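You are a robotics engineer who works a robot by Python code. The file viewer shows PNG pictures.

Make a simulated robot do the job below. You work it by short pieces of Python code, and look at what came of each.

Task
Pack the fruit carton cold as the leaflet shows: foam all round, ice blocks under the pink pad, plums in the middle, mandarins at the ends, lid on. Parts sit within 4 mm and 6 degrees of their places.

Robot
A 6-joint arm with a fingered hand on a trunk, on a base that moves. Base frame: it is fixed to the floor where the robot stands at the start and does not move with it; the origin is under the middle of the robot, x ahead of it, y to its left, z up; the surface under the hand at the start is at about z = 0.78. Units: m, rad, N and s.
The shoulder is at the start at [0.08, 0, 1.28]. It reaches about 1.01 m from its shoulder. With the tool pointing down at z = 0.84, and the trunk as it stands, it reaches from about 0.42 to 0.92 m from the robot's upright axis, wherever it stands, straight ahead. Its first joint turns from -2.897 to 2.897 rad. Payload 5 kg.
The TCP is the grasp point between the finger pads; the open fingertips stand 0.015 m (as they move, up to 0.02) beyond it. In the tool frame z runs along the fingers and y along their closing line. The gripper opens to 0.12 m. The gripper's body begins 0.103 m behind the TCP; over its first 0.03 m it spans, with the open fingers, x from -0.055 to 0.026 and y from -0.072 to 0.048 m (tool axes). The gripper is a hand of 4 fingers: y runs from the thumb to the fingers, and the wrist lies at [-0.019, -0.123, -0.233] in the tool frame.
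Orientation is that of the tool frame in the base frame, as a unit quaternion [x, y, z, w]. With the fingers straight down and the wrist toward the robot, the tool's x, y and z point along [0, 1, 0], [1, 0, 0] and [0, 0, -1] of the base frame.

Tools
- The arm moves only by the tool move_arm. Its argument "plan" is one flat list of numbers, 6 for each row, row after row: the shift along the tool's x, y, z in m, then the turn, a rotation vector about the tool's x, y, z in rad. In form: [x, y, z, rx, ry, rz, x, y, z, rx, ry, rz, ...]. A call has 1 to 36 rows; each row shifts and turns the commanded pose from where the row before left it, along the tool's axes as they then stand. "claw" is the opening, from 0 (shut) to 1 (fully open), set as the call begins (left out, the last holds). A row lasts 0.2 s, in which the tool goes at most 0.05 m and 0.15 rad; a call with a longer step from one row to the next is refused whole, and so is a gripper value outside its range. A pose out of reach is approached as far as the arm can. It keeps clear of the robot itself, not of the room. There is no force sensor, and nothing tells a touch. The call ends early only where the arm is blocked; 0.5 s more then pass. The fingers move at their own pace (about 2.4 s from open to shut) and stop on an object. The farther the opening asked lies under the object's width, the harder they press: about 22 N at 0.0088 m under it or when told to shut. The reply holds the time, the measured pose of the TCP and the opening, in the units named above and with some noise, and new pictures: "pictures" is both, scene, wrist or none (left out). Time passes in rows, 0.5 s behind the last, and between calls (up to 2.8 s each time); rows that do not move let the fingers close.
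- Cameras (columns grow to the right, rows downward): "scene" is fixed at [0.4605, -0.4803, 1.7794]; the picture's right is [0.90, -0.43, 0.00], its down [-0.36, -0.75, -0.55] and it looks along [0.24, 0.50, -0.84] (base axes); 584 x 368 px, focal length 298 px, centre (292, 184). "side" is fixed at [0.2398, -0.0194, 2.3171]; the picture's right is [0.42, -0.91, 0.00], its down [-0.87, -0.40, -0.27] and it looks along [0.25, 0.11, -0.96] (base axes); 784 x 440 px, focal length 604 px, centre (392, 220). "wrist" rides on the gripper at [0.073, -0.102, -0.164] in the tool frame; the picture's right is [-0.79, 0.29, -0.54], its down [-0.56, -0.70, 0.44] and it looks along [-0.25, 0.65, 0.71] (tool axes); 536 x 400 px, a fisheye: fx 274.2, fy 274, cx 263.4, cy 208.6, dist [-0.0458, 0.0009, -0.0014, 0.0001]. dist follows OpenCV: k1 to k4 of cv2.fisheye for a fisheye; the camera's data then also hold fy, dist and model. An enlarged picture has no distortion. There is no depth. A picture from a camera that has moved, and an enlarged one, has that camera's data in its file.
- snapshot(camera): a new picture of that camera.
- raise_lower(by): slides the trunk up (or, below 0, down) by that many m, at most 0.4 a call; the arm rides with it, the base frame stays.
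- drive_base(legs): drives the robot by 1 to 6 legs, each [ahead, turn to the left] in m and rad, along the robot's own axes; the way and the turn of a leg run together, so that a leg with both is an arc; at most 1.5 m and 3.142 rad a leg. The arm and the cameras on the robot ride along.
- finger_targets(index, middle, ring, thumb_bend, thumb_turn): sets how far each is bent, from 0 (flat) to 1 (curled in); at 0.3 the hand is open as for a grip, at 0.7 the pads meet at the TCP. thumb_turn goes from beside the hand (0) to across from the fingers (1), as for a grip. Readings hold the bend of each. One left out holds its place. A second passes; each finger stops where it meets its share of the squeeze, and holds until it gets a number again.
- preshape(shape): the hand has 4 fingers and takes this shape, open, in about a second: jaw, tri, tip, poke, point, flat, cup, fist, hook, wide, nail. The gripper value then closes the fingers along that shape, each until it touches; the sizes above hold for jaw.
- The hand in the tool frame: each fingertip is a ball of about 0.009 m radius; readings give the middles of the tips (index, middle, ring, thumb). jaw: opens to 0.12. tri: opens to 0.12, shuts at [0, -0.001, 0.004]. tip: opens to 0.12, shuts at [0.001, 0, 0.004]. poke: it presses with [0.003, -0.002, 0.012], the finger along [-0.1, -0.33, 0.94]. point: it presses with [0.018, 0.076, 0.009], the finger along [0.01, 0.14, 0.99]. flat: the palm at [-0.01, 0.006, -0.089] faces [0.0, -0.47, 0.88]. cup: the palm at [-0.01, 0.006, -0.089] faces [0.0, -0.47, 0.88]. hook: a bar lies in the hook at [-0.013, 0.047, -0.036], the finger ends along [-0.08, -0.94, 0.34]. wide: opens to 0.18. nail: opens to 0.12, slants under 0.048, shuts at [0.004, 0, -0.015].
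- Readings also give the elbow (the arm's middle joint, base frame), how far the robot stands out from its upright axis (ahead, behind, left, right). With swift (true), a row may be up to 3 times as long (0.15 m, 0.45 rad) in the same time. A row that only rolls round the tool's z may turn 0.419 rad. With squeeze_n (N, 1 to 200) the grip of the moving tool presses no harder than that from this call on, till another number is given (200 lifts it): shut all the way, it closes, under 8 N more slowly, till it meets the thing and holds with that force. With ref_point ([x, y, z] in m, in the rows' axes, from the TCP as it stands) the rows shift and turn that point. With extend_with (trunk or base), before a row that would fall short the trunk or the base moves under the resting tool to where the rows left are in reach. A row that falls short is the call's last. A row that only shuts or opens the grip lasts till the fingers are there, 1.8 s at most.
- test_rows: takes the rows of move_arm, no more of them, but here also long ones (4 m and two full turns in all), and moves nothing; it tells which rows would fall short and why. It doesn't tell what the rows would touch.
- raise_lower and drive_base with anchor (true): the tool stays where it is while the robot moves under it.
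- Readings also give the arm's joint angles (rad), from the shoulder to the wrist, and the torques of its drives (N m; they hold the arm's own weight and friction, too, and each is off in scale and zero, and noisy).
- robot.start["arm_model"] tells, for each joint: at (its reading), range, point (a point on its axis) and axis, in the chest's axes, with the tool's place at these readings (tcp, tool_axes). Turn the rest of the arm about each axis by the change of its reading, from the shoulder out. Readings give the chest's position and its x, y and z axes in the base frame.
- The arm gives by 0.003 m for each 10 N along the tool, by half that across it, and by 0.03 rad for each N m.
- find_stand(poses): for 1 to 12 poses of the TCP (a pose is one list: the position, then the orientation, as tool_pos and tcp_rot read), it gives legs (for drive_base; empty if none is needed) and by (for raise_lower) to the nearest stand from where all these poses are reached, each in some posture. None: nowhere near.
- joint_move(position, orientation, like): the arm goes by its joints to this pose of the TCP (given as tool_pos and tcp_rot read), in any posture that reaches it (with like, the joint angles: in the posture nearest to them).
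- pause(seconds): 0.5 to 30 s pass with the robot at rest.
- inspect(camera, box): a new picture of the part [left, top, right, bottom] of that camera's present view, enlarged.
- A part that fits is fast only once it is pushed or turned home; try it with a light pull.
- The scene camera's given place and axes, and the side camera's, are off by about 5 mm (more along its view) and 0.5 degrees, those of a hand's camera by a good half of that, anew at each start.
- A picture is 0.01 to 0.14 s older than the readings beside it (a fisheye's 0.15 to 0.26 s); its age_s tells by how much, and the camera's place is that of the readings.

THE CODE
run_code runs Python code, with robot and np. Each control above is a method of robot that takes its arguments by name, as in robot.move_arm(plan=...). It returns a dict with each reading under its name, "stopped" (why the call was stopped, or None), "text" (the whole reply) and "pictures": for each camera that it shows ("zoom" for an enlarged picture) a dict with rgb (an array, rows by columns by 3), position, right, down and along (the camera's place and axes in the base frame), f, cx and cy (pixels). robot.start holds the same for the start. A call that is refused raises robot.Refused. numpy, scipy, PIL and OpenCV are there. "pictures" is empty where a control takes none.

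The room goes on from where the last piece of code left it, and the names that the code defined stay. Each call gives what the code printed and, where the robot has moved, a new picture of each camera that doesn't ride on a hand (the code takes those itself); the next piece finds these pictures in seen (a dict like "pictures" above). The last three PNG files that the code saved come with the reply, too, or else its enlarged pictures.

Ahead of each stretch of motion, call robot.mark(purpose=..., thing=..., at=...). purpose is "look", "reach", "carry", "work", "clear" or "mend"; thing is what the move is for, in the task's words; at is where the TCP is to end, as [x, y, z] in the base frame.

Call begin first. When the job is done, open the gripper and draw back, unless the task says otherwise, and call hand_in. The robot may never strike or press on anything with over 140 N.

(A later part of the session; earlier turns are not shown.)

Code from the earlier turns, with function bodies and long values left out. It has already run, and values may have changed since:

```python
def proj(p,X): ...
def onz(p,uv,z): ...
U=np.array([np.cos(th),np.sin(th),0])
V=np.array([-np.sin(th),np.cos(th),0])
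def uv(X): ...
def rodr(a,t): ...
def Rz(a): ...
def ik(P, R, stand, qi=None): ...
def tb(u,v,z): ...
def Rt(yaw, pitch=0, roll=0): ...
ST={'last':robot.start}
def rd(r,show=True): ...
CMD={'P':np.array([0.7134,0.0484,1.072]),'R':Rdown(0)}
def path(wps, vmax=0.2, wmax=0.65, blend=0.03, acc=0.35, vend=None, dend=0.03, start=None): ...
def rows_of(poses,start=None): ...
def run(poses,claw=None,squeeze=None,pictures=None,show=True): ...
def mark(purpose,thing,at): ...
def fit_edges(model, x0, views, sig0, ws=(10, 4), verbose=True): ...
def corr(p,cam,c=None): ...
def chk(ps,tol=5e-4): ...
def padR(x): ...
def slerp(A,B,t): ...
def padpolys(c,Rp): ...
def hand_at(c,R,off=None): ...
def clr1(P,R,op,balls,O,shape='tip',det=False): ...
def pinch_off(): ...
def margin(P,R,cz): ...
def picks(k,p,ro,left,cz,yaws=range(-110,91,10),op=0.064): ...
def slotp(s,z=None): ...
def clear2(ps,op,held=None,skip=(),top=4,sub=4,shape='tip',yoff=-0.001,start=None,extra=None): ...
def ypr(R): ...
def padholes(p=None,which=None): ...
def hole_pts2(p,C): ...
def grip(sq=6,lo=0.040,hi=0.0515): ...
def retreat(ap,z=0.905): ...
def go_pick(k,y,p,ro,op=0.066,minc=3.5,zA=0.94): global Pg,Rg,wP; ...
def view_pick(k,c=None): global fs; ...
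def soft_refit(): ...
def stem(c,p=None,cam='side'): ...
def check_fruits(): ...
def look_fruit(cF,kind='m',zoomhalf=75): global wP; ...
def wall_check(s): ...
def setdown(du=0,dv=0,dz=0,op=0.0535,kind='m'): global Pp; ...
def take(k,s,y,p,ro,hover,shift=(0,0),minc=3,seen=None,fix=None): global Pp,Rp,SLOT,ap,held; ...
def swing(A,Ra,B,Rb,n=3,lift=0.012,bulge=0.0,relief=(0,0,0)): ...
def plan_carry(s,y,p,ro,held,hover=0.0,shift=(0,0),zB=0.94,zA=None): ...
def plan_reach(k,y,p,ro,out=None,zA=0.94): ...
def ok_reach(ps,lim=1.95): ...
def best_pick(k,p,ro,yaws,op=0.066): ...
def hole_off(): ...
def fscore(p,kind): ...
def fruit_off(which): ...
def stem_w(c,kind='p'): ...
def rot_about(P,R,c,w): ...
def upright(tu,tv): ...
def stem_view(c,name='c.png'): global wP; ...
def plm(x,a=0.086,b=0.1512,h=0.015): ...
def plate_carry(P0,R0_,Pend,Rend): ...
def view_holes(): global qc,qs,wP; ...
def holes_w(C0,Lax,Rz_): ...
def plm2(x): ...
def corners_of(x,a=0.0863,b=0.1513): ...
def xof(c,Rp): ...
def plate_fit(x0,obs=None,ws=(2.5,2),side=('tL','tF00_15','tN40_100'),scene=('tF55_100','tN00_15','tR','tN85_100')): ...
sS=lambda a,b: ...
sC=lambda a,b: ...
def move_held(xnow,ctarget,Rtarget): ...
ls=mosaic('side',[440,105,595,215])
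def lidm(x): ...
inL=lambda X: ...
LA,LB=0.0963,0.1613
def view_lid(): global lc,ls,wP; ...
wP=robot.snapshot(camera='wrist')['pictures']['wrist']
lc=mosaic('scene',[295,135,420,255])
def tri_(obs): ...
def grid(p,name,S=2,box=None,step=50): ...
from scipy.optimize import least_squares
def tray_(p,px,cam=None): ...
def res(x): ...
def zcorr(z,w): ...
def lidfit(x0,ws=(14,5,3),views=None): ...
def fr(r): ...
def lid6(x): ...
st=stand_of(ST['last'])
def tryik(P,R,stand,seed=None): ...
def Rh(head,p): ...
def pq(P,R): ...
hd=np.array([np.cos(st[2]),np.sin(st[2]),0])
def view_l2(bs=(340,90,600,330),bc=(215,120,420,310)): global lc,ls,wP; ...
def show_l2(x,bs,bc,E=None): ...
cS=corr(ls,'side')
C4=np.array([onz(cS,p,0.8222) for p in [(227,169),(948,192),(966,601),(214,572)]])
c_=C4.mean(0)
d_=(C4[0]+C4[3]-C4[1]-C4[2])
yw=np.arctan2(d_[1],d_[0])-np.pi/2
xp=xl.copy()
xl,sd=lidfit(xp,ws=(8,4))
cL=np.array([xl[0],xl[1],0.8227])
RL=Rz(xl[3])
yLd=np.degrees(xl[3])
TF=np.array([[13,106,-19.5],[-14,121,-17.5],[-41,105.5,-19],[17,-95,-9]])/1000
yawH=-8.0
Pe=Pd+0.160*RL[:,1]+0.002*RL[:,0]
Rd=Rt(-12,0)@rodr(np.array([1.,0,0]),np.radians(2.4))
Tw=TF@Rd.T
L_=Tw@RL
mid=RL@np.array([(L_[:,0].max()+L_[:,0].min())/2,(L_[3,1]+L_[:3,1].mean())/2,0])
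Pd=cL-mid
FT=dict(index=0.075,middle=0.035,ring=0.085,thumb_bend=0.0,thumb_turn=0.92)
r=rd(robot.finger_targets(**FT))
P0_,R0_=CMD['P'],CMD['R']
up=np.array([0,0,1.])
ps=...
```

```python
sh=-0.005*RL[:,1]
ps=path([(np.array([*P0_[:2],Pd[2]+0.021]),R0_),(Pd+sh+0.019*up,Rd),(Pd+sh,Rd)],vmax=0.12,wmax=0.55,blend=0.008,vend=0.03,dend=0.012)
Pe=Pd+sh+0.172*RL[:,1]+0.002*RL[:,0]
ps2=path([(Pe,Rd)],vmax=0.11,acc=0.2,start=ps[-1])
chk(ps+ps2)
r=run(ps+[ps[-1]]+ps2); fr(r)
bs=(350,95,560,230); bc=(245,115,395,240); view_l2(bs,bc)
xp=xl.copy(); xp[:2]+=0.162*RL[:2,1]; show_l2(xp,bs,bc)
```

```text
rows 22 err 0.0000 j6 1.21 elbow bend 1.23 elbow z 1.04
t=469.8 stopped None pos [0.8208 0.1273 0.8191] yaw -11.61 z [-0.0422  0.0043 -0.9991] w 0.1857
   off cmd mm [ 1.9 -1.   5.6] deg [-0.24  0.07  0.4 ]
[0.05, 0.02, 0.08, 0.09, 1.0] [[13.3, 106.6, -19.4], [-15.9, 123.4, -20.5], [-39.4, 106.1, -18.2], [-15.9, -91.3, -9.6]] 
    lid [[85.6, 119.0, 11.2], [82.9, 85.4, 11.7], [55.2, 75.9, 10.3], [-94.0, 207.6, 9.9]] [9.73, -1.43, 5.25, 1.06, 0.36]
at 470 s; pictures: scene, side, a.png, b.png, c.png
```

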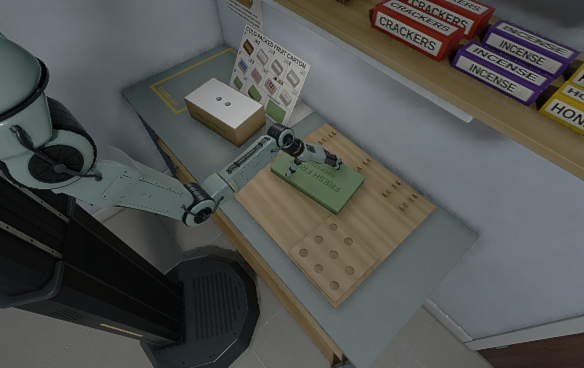

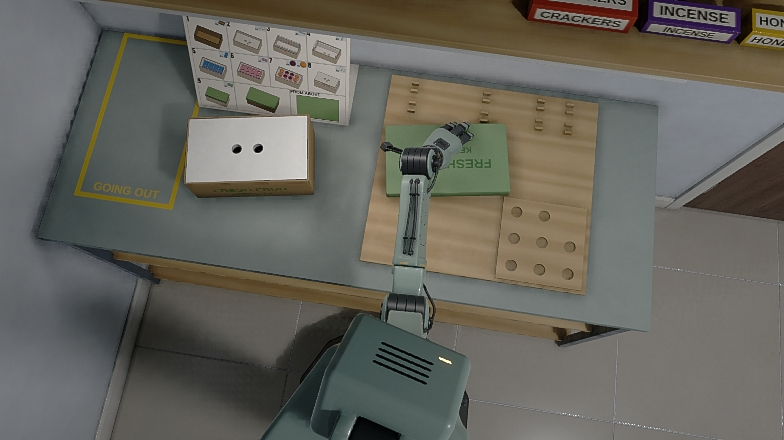

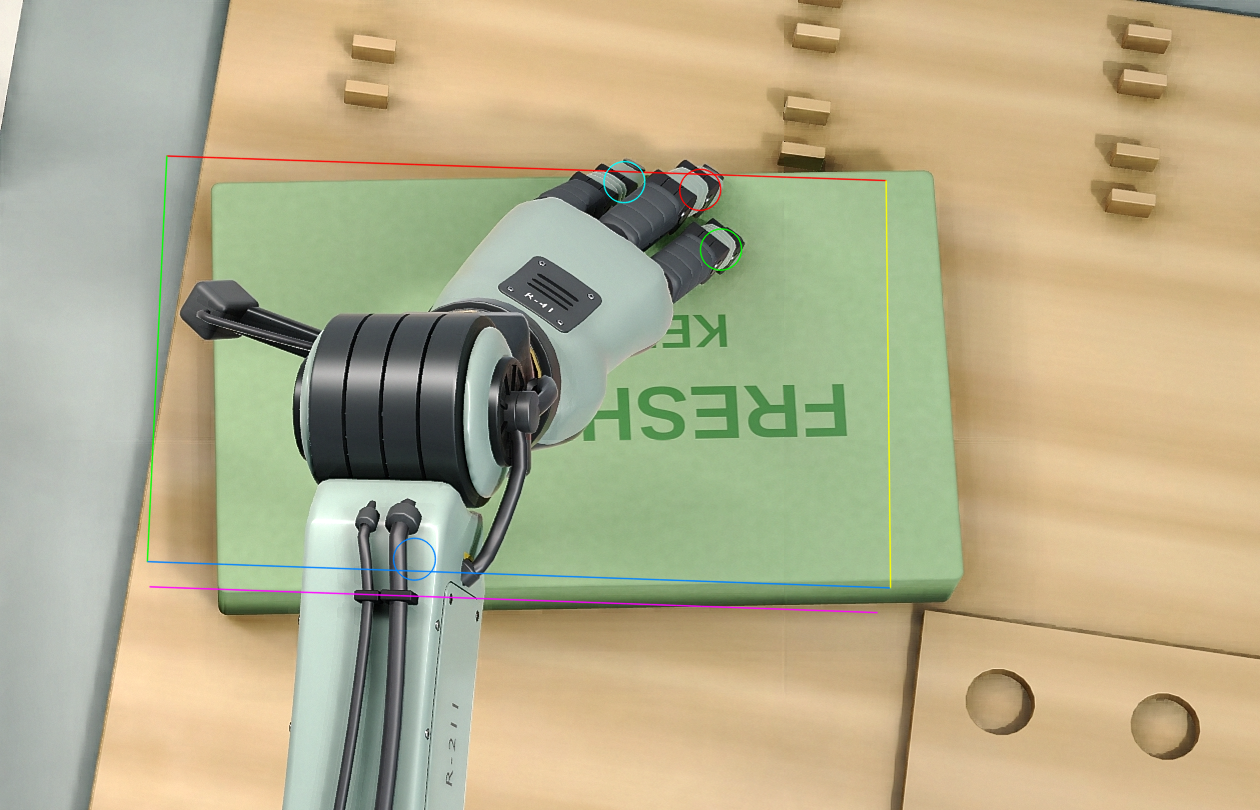

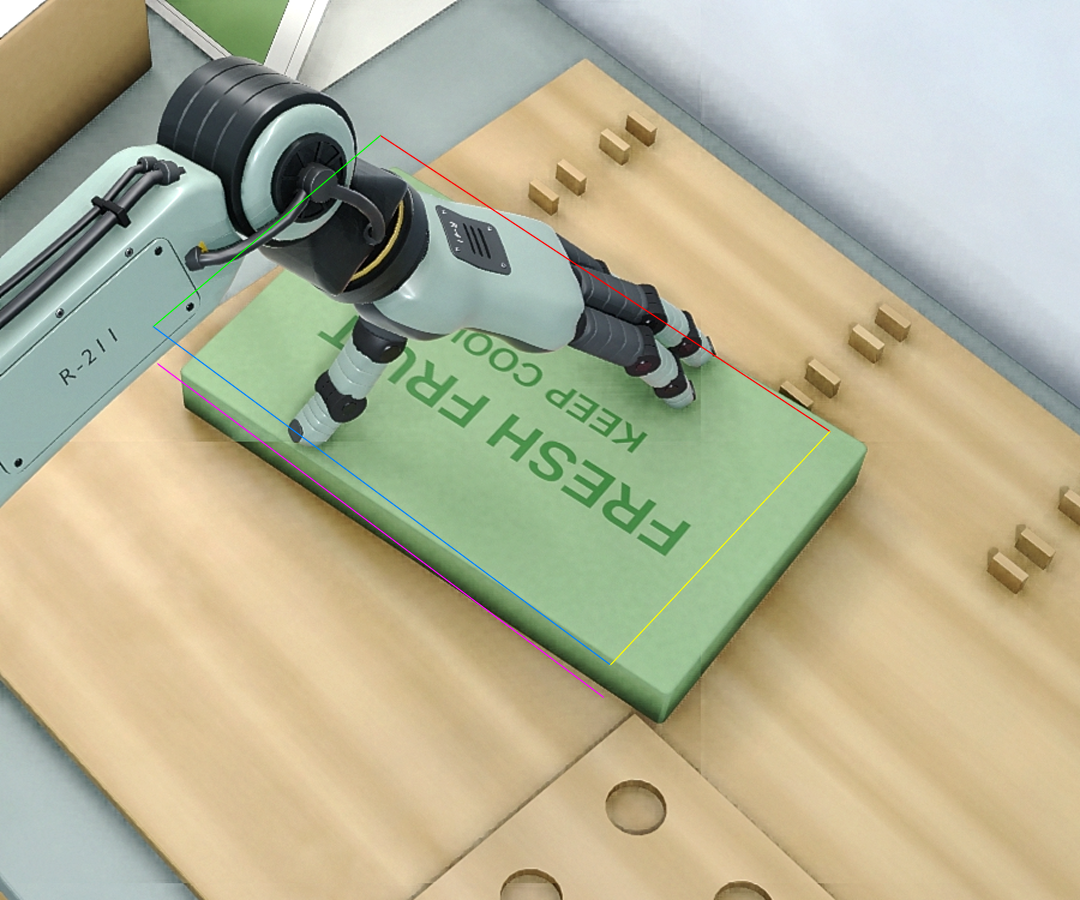

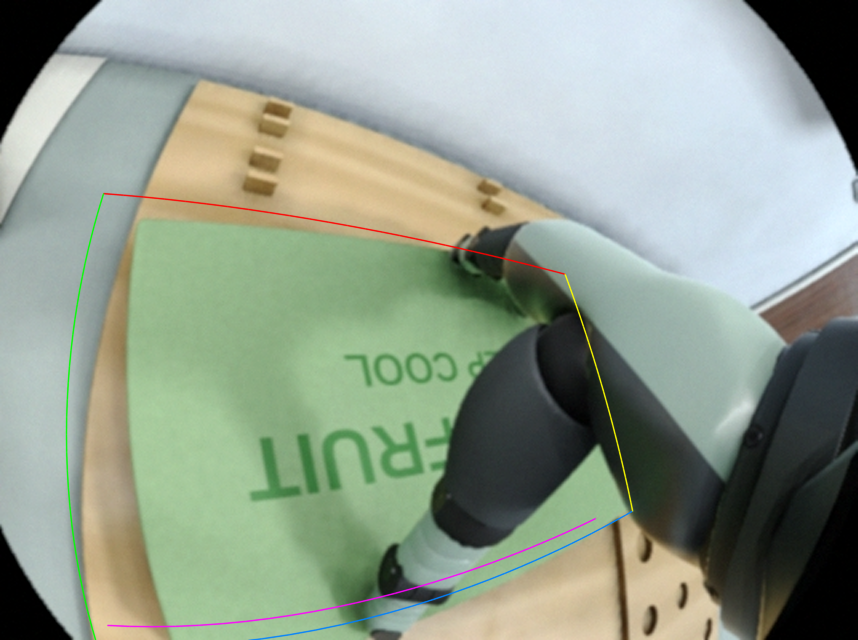

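```python
def lid_seed(px,cam='side',z=0.8222):
    c=corr(ls if cam=='side' else lc,cam); C4=np.array([onz(c,p,z) for p in px]); c_=C4.mean(0); d_=(C4[0]+C4[3]-C4[1]-C4[2]); x=xl.copy(); x[:2]=c_[:2]; x[3]=np.arctan2(d_[1],d_[0])-np.pi/2; return x
def set_lid(x):
    global xl,cL,RL,yLd
    xl=x; cL=np.array([x[0],x[1],0.8227]); RL=Rz(x[3]); yLd=np.degrees(x[3])
    print('lid uv',uv(cL)[:2],'yaw rel U %.1f'%(yLd-15.95),'corners',[np.round(uv(cL+RL@np.array([a*LA,b*LB,0]))[:2],3).tolist() for a,b in ((1,1),(1,-1),(-1,-1),(-1,1))])
x,sd=lidfit(lid_seed([(211,183),(933,170),(963,577),(218,590)]),ws=(8,4)); set_lid(x)
print('board corner in lid frame',inL(tb(0.7615,-0.2995,0.796)))
Pe2=CMD['P']+0.030*RL[:,1]
mark('carry','lid',Pe2)
r=run(path([(Pe2,Rd)],vmax=0.08,acc=0.2)); fr(r)
view_l2(bs,bc); xp=xl.copy(); xp[:2]+=0.029*RL[:2,1]
x,sd=lidfit(xp,ws=(16,6,3)); set_lid(x); show_l2(x,bs,bc); fr(r)
```

```text
si:tF(n35 -0.1/0.5) si:tL(n36 1.0/0.3) si:tR(n40 0.5/0.4) si:bNl(n15 -0.1/0.3) sc:tF(n17 -0.3/0.5) sc:tR(n40 1.5/0.1)
lid uv [ 0.8352 -0.1353] yaw rel U 10.3 corners [[0.901, 0.041], [0.959, -0.277], [0.769, -0.311], [0.712, 0.006]]
board corner in lid frame [-102.  -148.4  -26.7]
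t=470.9 stopped None pos [0.8079 0.1536 0.8183] yaw -12.10 z [-0.0287 -0.0026 -0.9996] w 0.1861
   off cmd mm [ 2.3 -1.6  4.8] deg [-0.65 -0.7  -0.08]
[0.04, 0.03, 0.08, 0.13, 1.0] [[14.2, 108.5, -22.0], [-13.0, 122.9, -18.2], [-38.2, 105.7, -18.2], [-31.0, -87.0, -13.3]] 
    lid [[89.4, 6.4, 14.5], [83.7, -23.8, 10.5], [54.6, -32.9, 11.2], [-92.1, 92.4, 11.6]] [8.7, -1.29, 5.5, 1.04, 0.02]
si:tF(n32 -1.1/0.9) si:tL(n15 0.1/0.6) si:bNl(n10 -0.8/1.5) sc:tF(n6 2.6/0.3) sc:tL(n26 -0.2/0.4)
lid uv [ 0.835  -0.1102] yaw rel U 11.5 corners [[0.897, 0.067], [0.961, -0.249], [0.773, -0.287], [0.709, 0.029]]
[0.04, 0.03, 0.08, 0.13, 1.0] [[14.2, 108.5, -22.0], [-13.0, 122.9, -18.2], [-38.2, 105.7, -18.2], [-31.0, -87.0, -13.3]] 
    lid [[84.8, -20.0, 14.5], [78.5, -50.1, 10.5], [49.2, -58.6, 11.2], [-95.0, 69.6, 11.6]] [8.7, -1.29, 5.5, 1.04, 0.02]
at 471 s; pictures: scene, side, a.png, b.png, c.png
```

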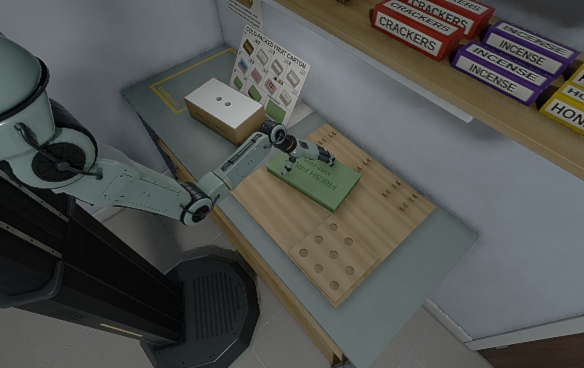

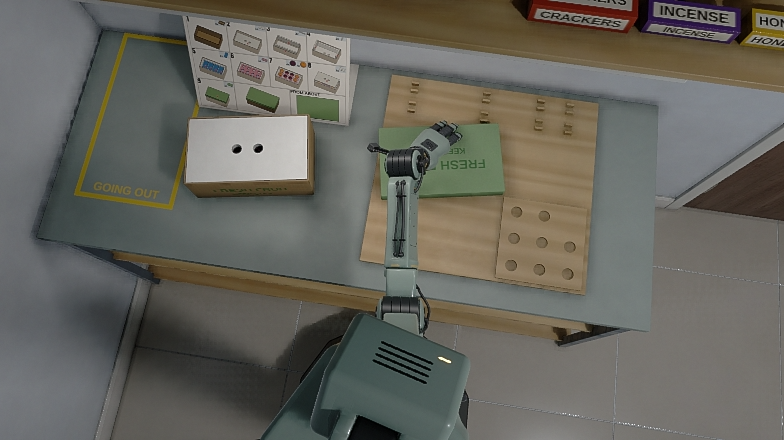

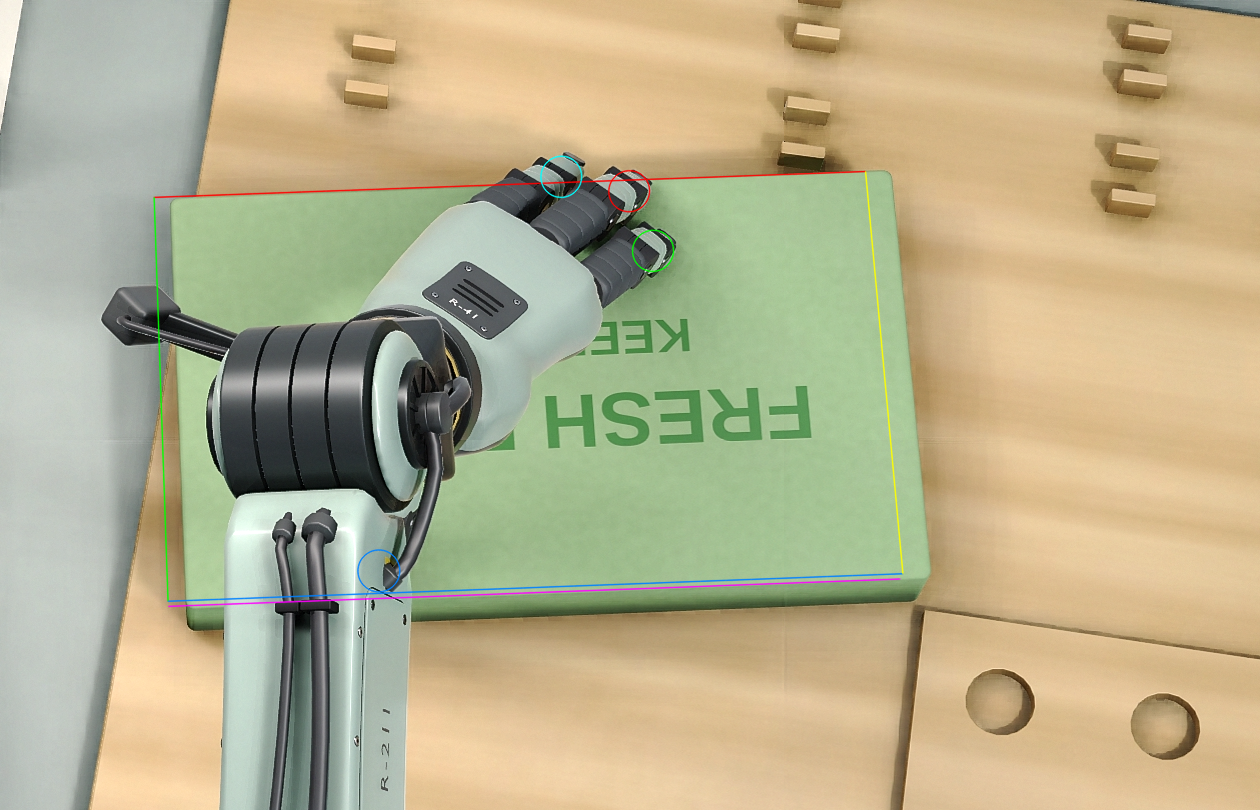

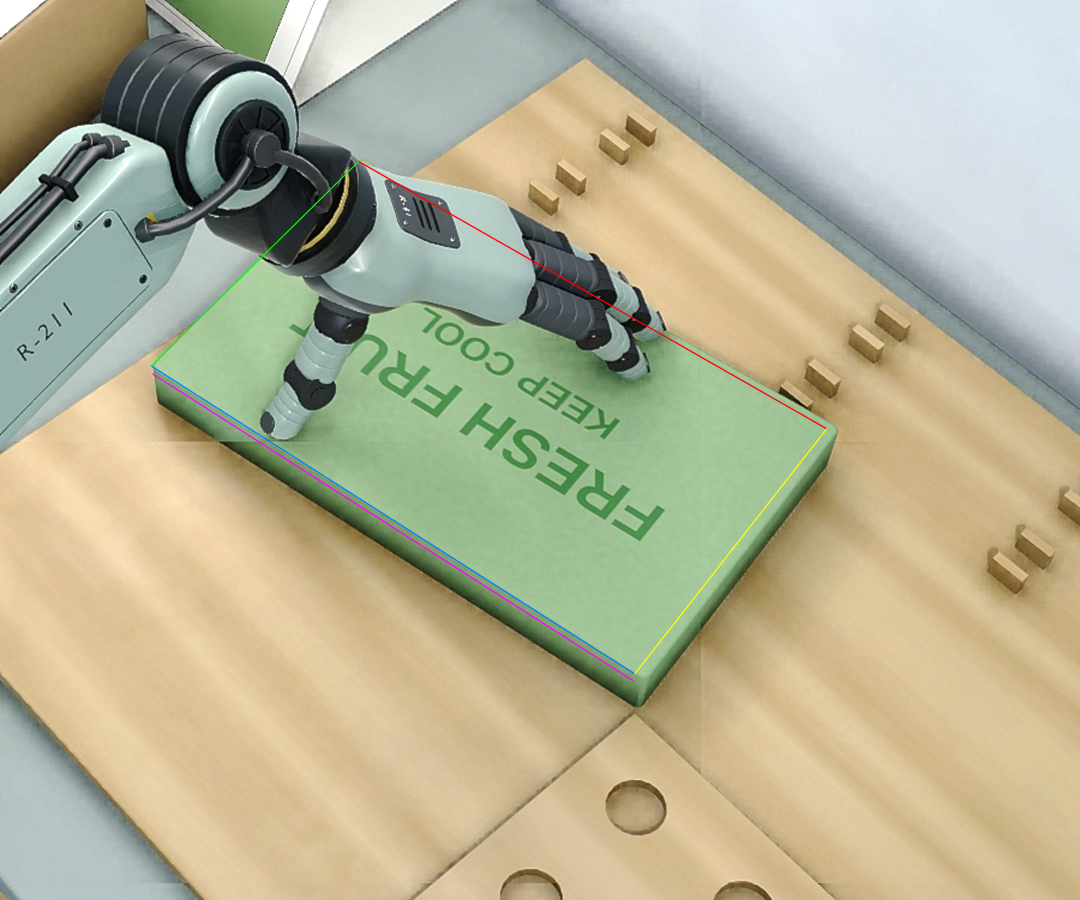

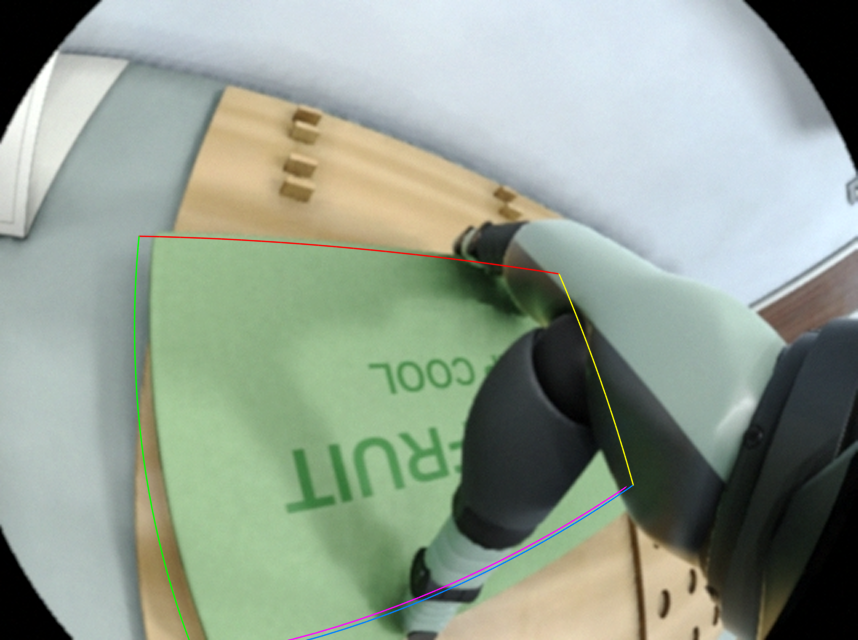

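```python
xl[2]=0.8227; xl[6]=0.7876
x,sd=lidfit(lid_seed([(171,199),(891,170),(930,574),(185,609)]),ws=(6,3)); set_lid(x); print(x)
Rk=Rt(yLd,0)@rodr(np.array([1.,0,0]),np.radians(10))
FJ=np.array([[8,72,3],[-14,72,4],[-36,73,-1],[0,-73,1]])/1000
tgt=cL+RL@np.array([LA+0.0095+0.006,-0.038,-0.009]); Pk=tgt-Rk@FJ[1]
print([list(map(float,inL(t))) for t in FJ@Rk.T+Pk])
dirD=-np.cos(np.radians(10))*U+np.sin(np.radians(10))*V
D=(uv(cL)[0]-0.530)/np.cos(np.radians(10))+0.0065; Pk2=Pk+D*dirD
print(D,uv(Pk),uv(Pk2),uv(cL+(D-0.0065)*dirD))
q=np.array(ST['last']['joint angles'])
for P_ in (Pk,Pk2):
    q,e,el,wr=ik(P_,Rk,st,q); print(np.round(q,2),e,uv(el),uv(wr))
t=robot.test_rows(plan=rows_of([(Pk+0.04*up,Rk),(Pk,Rk),(Pk2,Rk),(Pk2+0.05*up,Rk)])); print(t['text'])
```

```text
si:tF(n32 0.2/0.6) si:tL(n36 1.1/0.3) si:tR(n39 0.6/0.4) si:bNl(n12 0.0/0.2) sc:tF(n21 -0.7/1.1) sc:tL(n22 -0.3/0.8) sc:tR(n40 1.4/0.1)
lid uv [ 0.8292 -0.1199] yaw rel U 11.7 corners [[0.891, 0.058], [0.956, -0.258], [0.768, -0.297], [0.702, 0.019]]
[0.8302 0.1126 0.8227 0.4825 0.0963 0.1613 0.7876]
[[112.0, -16.0, -8.0], [111.8, -38.0, -9.0], [113.7, -60.0, -4.2], [-30.5, -24.0, 19.1]]
0.3103328834732496 [ 0.8748 -0.135   0.8301] [ 0.5692 -0.0811  0.8301] [ 0.53   -0.0671  0.8227]
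[-0.36  0.52  0.    1.14  0.16 -1.21 -0.35] 1.047158619831945e-07 [ 0.4605 -0.1282  1.0894] [ 0.7999 -0.1703  1.081 ]
[-0.42 -0.26  0.    2.12  0.12 -1.41 -0.26] 6.277393730235458e-08 [ 0.1585 -0.0948  1.0193] [ 0.4943 -0.1165  1.081 ]
every row is in reach
fingertips at the last pose, as now bent (base frame): [[0.661, 0.143, 0.882], [0.684, 0.125, 0.876], [0.681, 0.095, 0.879], [0.51, 0.013, 0.907]]
at 471 s; pictures: scene, side
```

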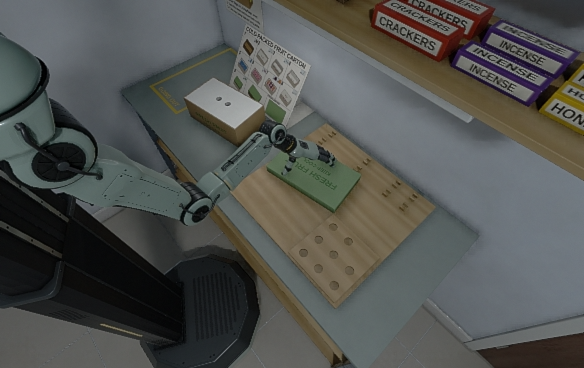

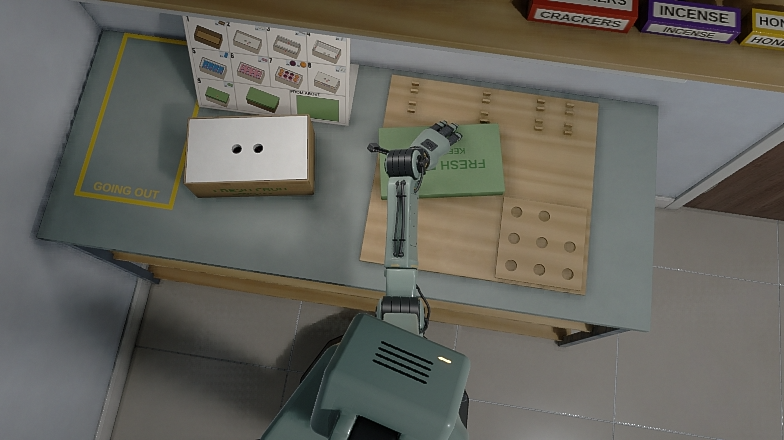

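```python
Rk=Rt(yLd-1.5,0)@rodr(np.array([1.,0,0]),np.radians(10)); Pk=tgt-Rk@FJ[1]
mark('reach','lid',Pk)
ps=path([(CMD['P']+0.05*up,slerp(CMD['R'],Rk,0.12) if slerp.__code__.co_argcount==3 else CMD['R']),(Pk+0.04*up,Rk)],vmax=0.16,wmax=0.65,blend=0.02,acc=0.5)
for P_,R_ in ps: print(np.round(1000*((FJ@R_.T+P_)[:,2]-0.8227)),end=' ')
chk(ps)
r=run(ps,claw=0.69,squeeze=20); print(r['shape']); fr(r)
```

```text
[-6. -7. -2.  3.] [20. 19. 24. 29.] [33. 32. 38. 46.] [33. 32. 37. 49.] [33. 32. 37. 52.] [32. 31. 36. 55.] [32. 31. 36. 58.] [32. 31. 36. 59.] rows 8 err 0.0000 j6 1.33 elbow bend 1.25 elbow z 1.04
t=472.8 stopped None pos [0.878  0.1127 0.8707] yaw 26.27 z [-0.1563 -0.0741 -0.9849] w 0.1223
   off cmd mm [0.3 0.3 0.6] deg [0.16 0.03 0.1 ]
wide
[0.29, 0.29, 0.29, 0.34, 0.97] [[8.0, 70.9, 3.5], [-14.4, 71.4, 4.2], [-36.1, 72.5, -1.2], [0.2, -72.4, 0.2]] 
    lid [[111.8, -15.7, 32.3], [111.6, -38.1, 31.5], [113.1, -59.9, 36.5], [-29.0, -20.2, 60.3]] [17.85, -1.48, 9.37, 0.74, 0.72]
at 473 s; pictures: scene, side
```

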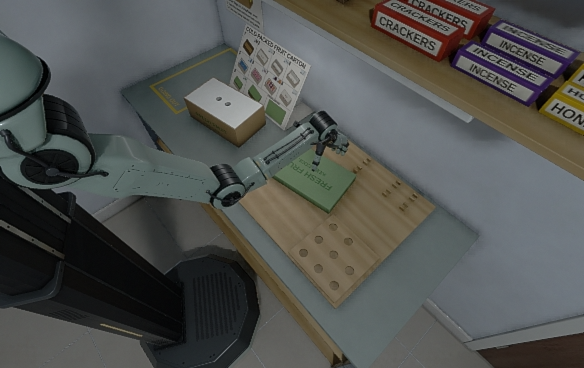

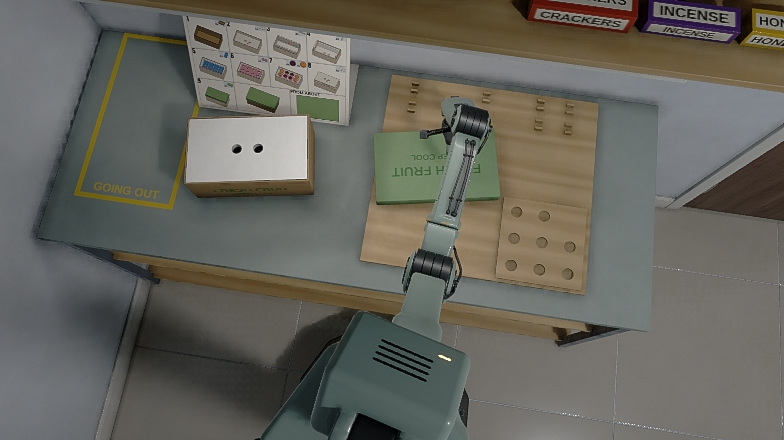

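```python
bs=(350,95,560,230); bc=(245,115,395,240); view_l2(bs,bc)
x,sd=lidfit(lid_seed([((374-350)*6,(132.5-95)*6),((495-350)*6,(128-95)*6),((500.5-350)*6,(196-95)*6),((376-350)*6,(201-95)*6)]),ws=(14,6,3)); set_lid(x); print(x); show_l2(x,bs,bc); fr(ST['last'])
```

```text
si:tF(n24 0.5/0.7) si:tL(n40 1.2/0.4) si:tR(n38 0.5/0.6) si:bNl(n40 0.3/0.3) sc:tF(n28 -0.6/0.3) sc:tL(n15 -1.8/0.8) sc:tR(n40 0.9/0.2)
lid uv [ 0.8135 -0.1094] yaw rel U 11.9 corners [[0.874, 0.068], [0.941, -0.247], [0.753, -0.287], [0.686, 0.028]]
[0.8122 0.1183 0.8224 0.4867 0.0963 0.1613 0.7872]
[0.29, 0.29, 0.29, 0.34, 0.97] [[8.0, 70.9, 3.5], [-14.4, 71.4, 4.2], [-36.1, 72.5, -1.2], [0.2, -72.4, 0.2]] 
    lid [[124.9, -29.7, 32.3], [124.7, -52.1, 31.5], [126.1, -73.9, 36.5], [-15.8, -33.5, 60.3]] [17.85, -1.48, 9.37, 0.74, 0.72]
at 473 s; pictures: a.png, b.png, c.png
```

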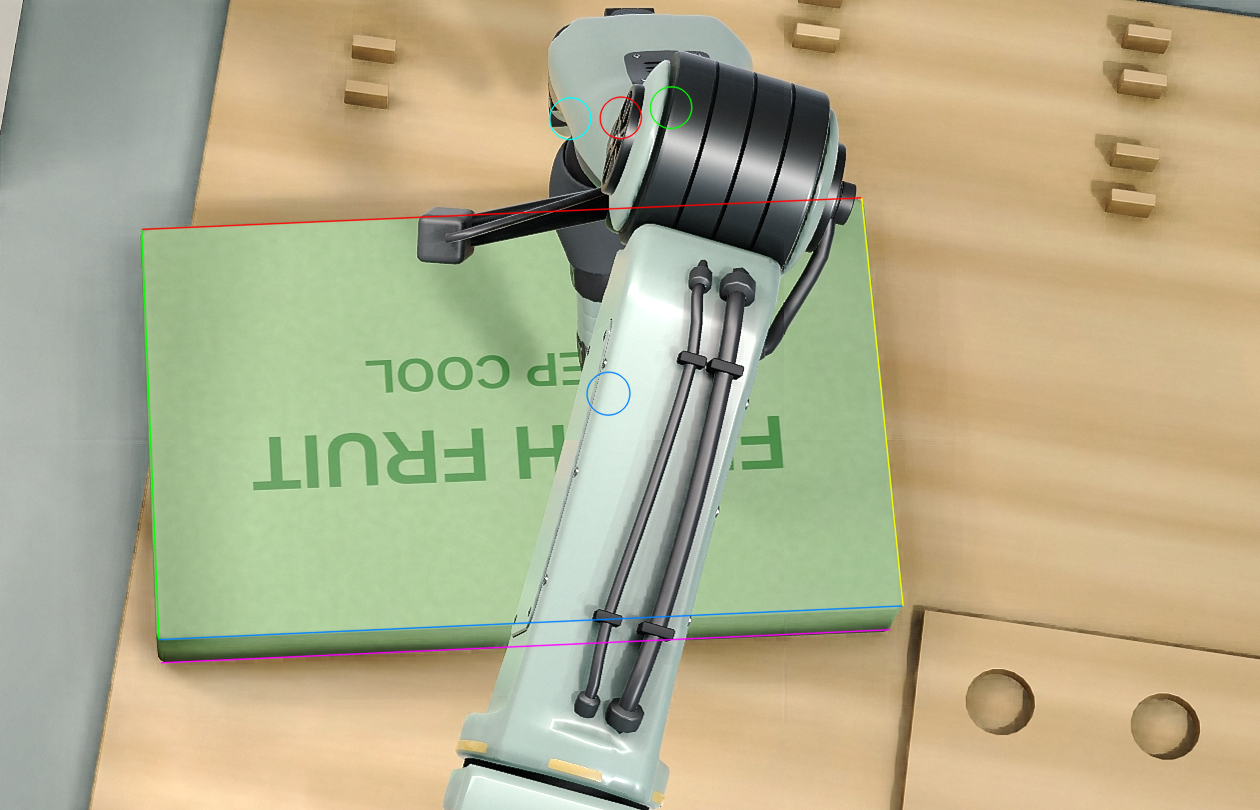

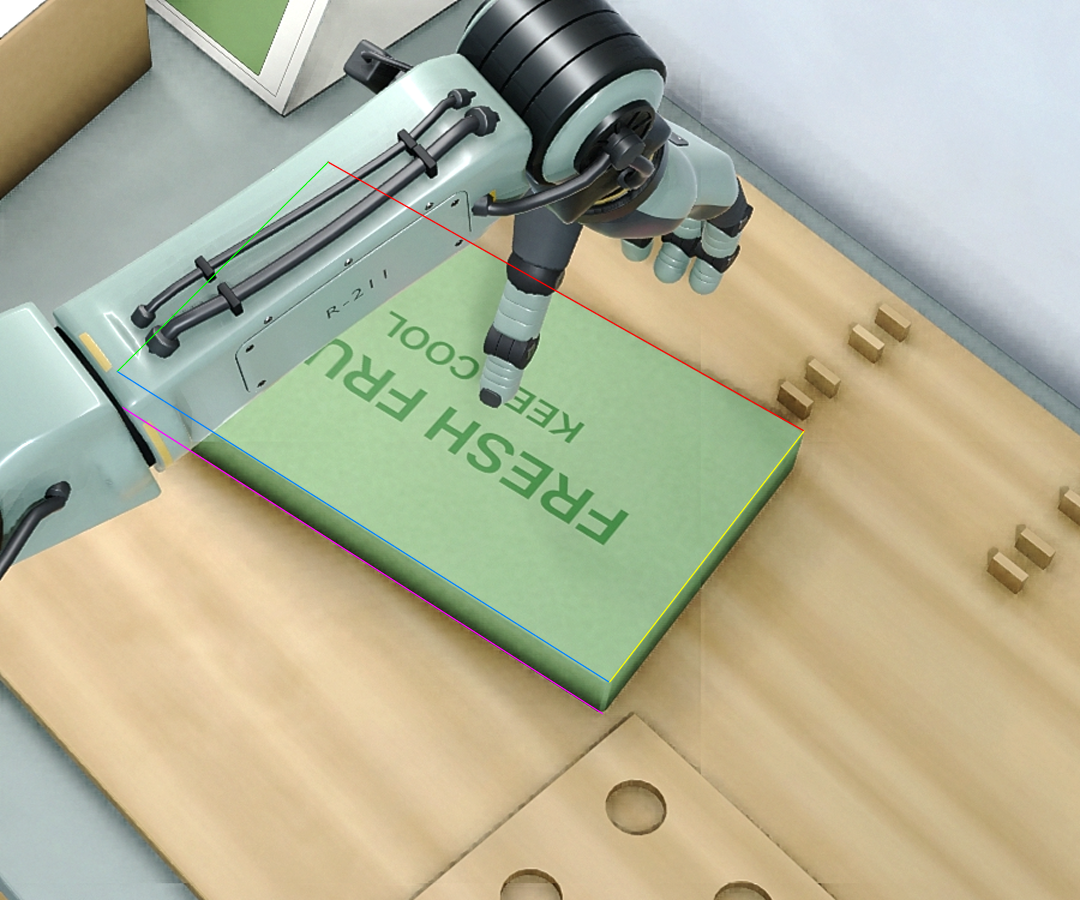

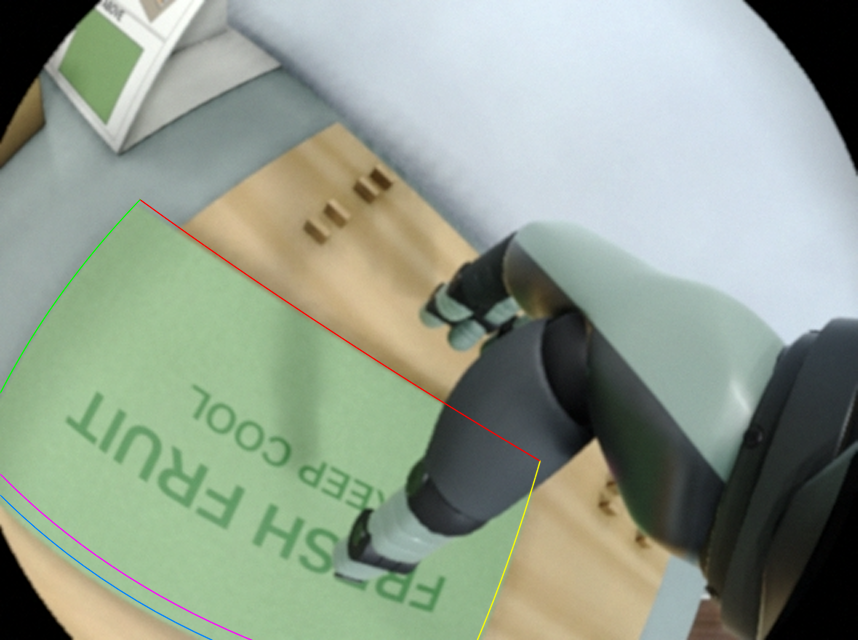

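```python
Tt=np.array(ST['last']['fingertips'])
Rk=Rt(yLd-2.5,0)@rodr(np.array([1.,0,0]),np.radians(10))
tgt=cL+RL@np.array([LA+0.0095+0.007,-0.035,-0.010]); Pk=tgt-Rk@Tt[1]
print([list(map(float,inL(t))) for t in Tt@Rk.T+Pk])
a8=np.radians(8); dirD=-np.cos(a8)*U+np.sin(a8)*V
D=(uv(cL)[0]-0.531)/np.cos(a8)+0.0075; Pk2=Pk+D*dirD
mark('carry','lid',Pk2)
ps=path([(Pk+0.02*up+0.003*RL[:,0],Rk),(Pk,Rk)],vmax=0.09,blend=0.008,vend=0.05,dend=0.01)
ps2=path([(Pk2,Rk)],vmax=0.13,acc=0.12,vend=0.05,dend=0.03,start=ps[-1])
chk(ps+ps2)
r=run(ps+ps2); fr(r)
bs=(330,170,520,310); bc=(190,150,350,290); view_l2(bs,bc)
xp=xl.copy(); xp[:2]+=(D-0.0075)*dirD[:2]; show_l2(xp,bs,bc)
```

```text
[[113.4, -12.6, -9.2], [112.8, -35.0, -10.0], [113.9, -56.8, -4.9], [-27.3, -14.3, 18.9]]
rows 23 err 0.0000 j6 1.42 elbow bend 1.23 elbow z 1.01
t=477.9 stopped None pos [0.5682 0.0826 0.8286] yaw 25.43 z [-0.1579 -0.0746 -0.9846] w 0.1223
   off cmd mm [-1.1 -0.2 -0.6] deg [-0.    0.06  0.04]
[0.29, 0.29, 0.29, 0.34, 0.97] [[8.0, 70.9, 3.5], [-14.4, 71.4, 4.2], [-36.1, 72.5, -1.2], [0.2, -72.4, 0.2]] 
    lid [[-162.9, 87.6, -9.9], [-163.5, 65.2, -10.7], [-162.4, 43.4, -5.6], [-303.7, 85.8, 18.4]] [3.75, -1.14, 8.78, 0.68, 0.64]
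at 478 s; pictures: scene, side, a.png, b.png, c.png
```

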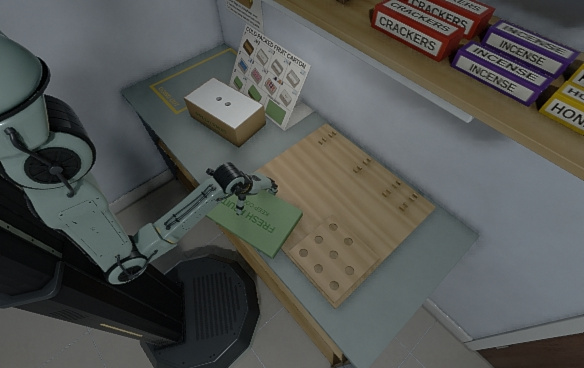

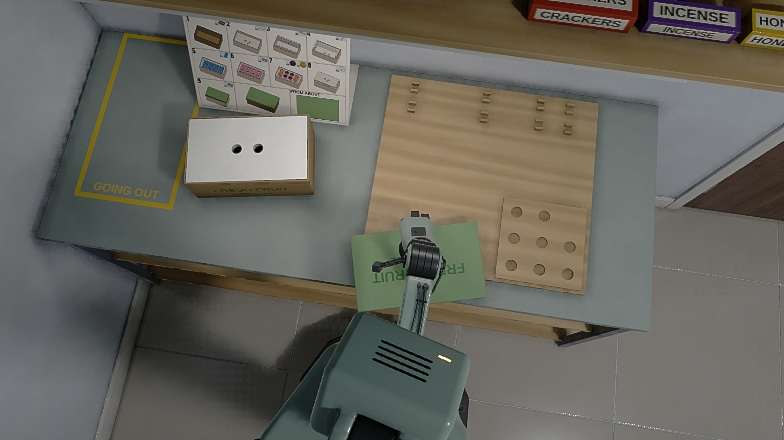

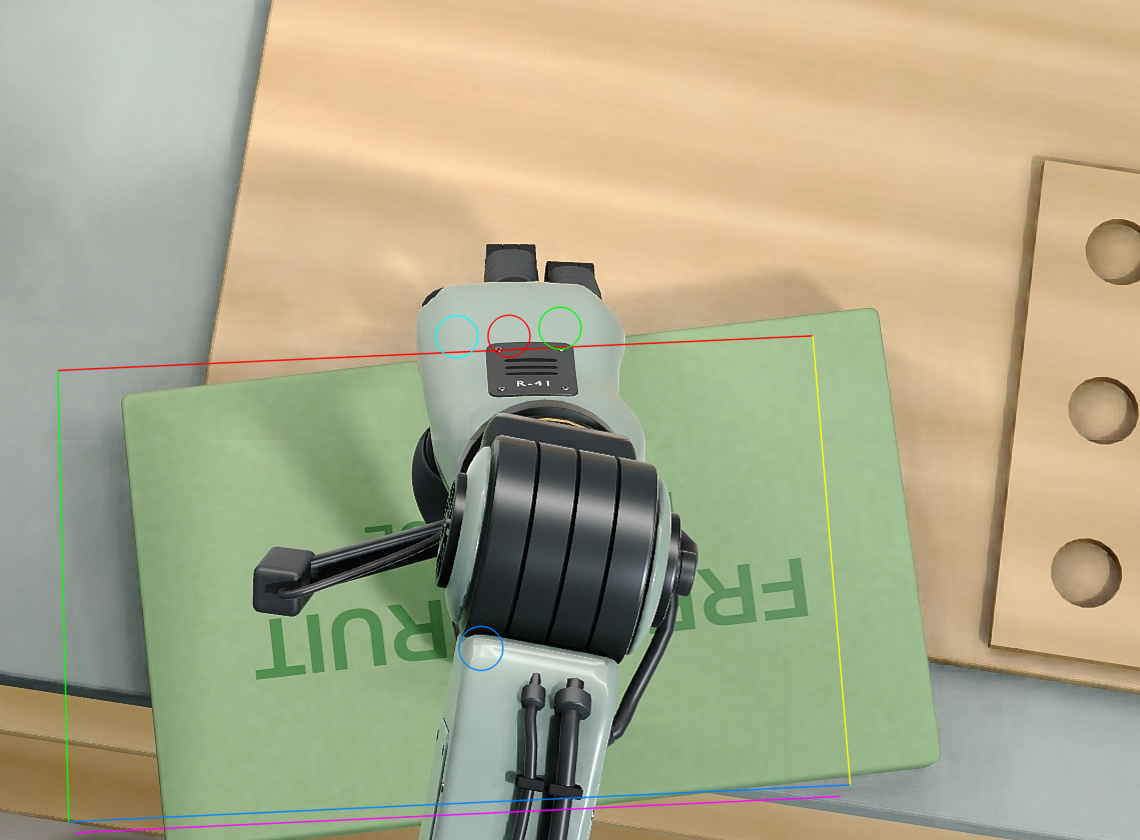

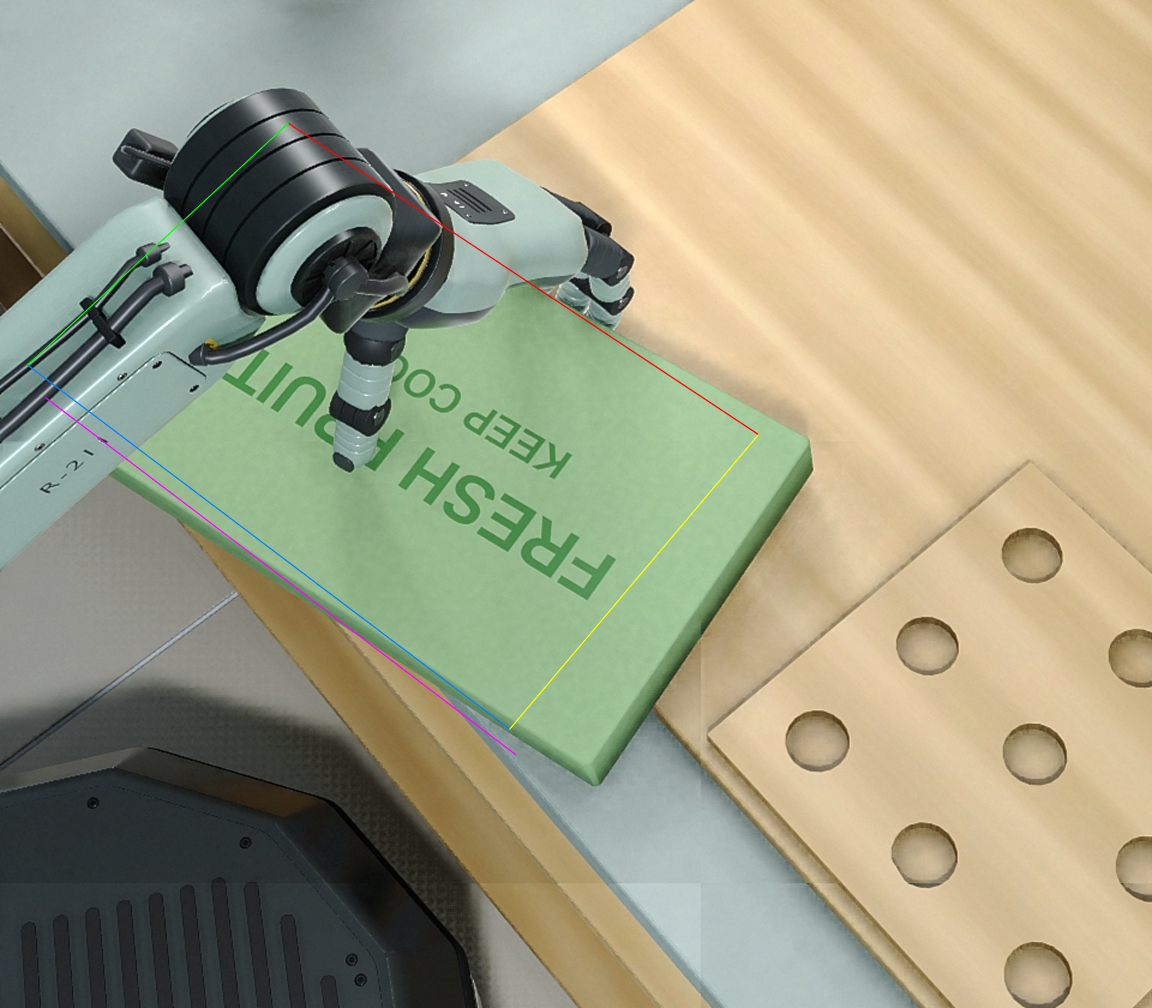

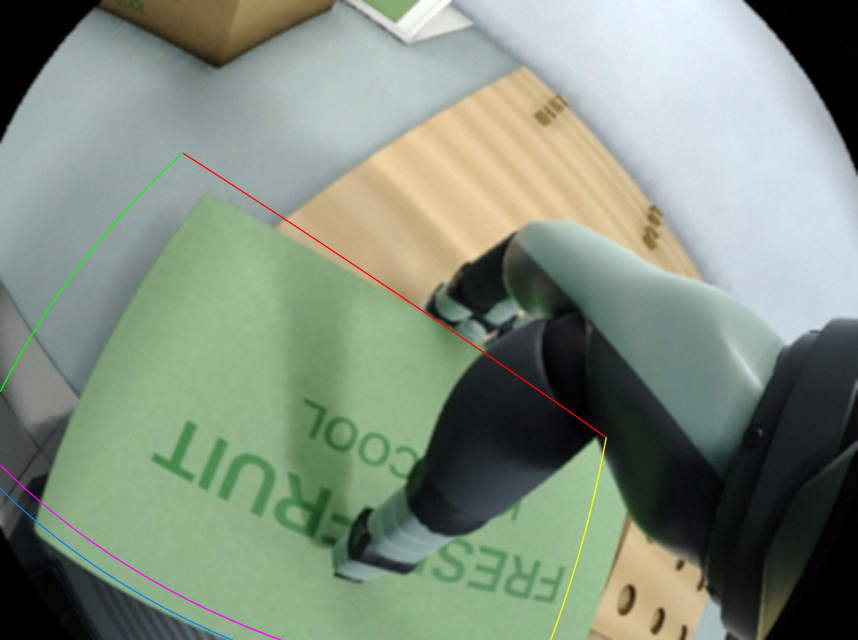

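```python
bs=(330,170,520,320); view_l2(bs,bc)
cS=corr(ls,'side'); cC=corr(lc,'scene'); cW=corr(wP,'wrist')
def cres(y,obs):
    C=np.array([np.array(y[:3])+padR(y)@np.array([a*(LA-0.0005),b*(LB-0.0005),-0.0005]) for a,b in ((1,1),(1,-1),(-1,-1),(-1,1))])
    return np.concatenate([(proj(c,C[i])-np.array(p))/s for c,i,p,s in obs])
obs=[(cS,0,(121,394),1),(cS,1,(878,307),1),(cS,2,(941,764),1),(cC,1,(810/1.2,438/1.2),1),(cC,2,(594/1.2,767/1.2),1),(cW,0,(205/1.6,195/1.6),1),(cW,3,(35/1.6,530/1.6),1.5)]
s=least_squares(cres,np.array([0.54,0.06,0.822,0,0,0.56]),args=(obs,)); y=s.x; print(y,np.round(s.fun,1))
y,sd=fit_edges(lid6,y,[(ls,'side',{'tF':0,'tL':0,'tR':0},1.0),(lc,'scene',{'tF':0,'bR':0,'bNr':0},1.5)],[0.004,0.004,0.004,0.03,0.03,0.02],ws=(5,3))
def rep6(y):
    R_=padR(y); c=np.array(y[:3]); print('centre uv',uv(c),'yaw rel U %.1f'%(np.degrees(np.arctan2(R_[1,0],R_[0,0]))-15.95),'far side up %.1f left up %.1f'%(np.degrees(np.arcsin(R_[2,0])),np.degrees(np.arcsin(R_[2,1]))))
    print(' bottom corners',[np.round(uv(c+R_@np.array([a*LA,b*LB,-0.035])),3).tolist() for a,b in ((1,1),(1,-1),(-1,-1),(-1,1))],'near bottom mid',uv(c+R_@np.array([-LA,0,-0.035])))
rep6(y); print(sd); show_l2(None,bs,bc,lid6(y))
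```

```text
[ 0.5438  0.0486  0.8187  0.024  -0.1232  0.5514] [ 2.6  1.9 -0.4  0.2 -0.9 -3.5  0.5  0.3 -3.7  1.4  0.1 -2.6  1.4  0.1]
si:tF(n24 0.7/0.9) si:tL(n36 0.8/0.3) si:tR(n36 0.5/0.6) sc:tF(n24 -0.7/0.5) sc:bR(n40 0.9/0.1) sc:bNr(n39 1.1/0.2)
centre uv [ 0.5357 -0.1025  0.8215] yaw rel U 15.6 far side up 5.1 left up -1.8
 bottom corners [[0.588, 0.078, 0.79], [0.674, -0.232, 0.8], [0.49, -0.284, 0.783], [0.404, 0.027, 0.773]] near bottom mid [ 0.4467 -0.1286  0.778 ]
[0.0003 0.0003 0.0012 0.0123 0.0138 0.0025]
at 478 s; pictures: a.png, b.png, c.png
```

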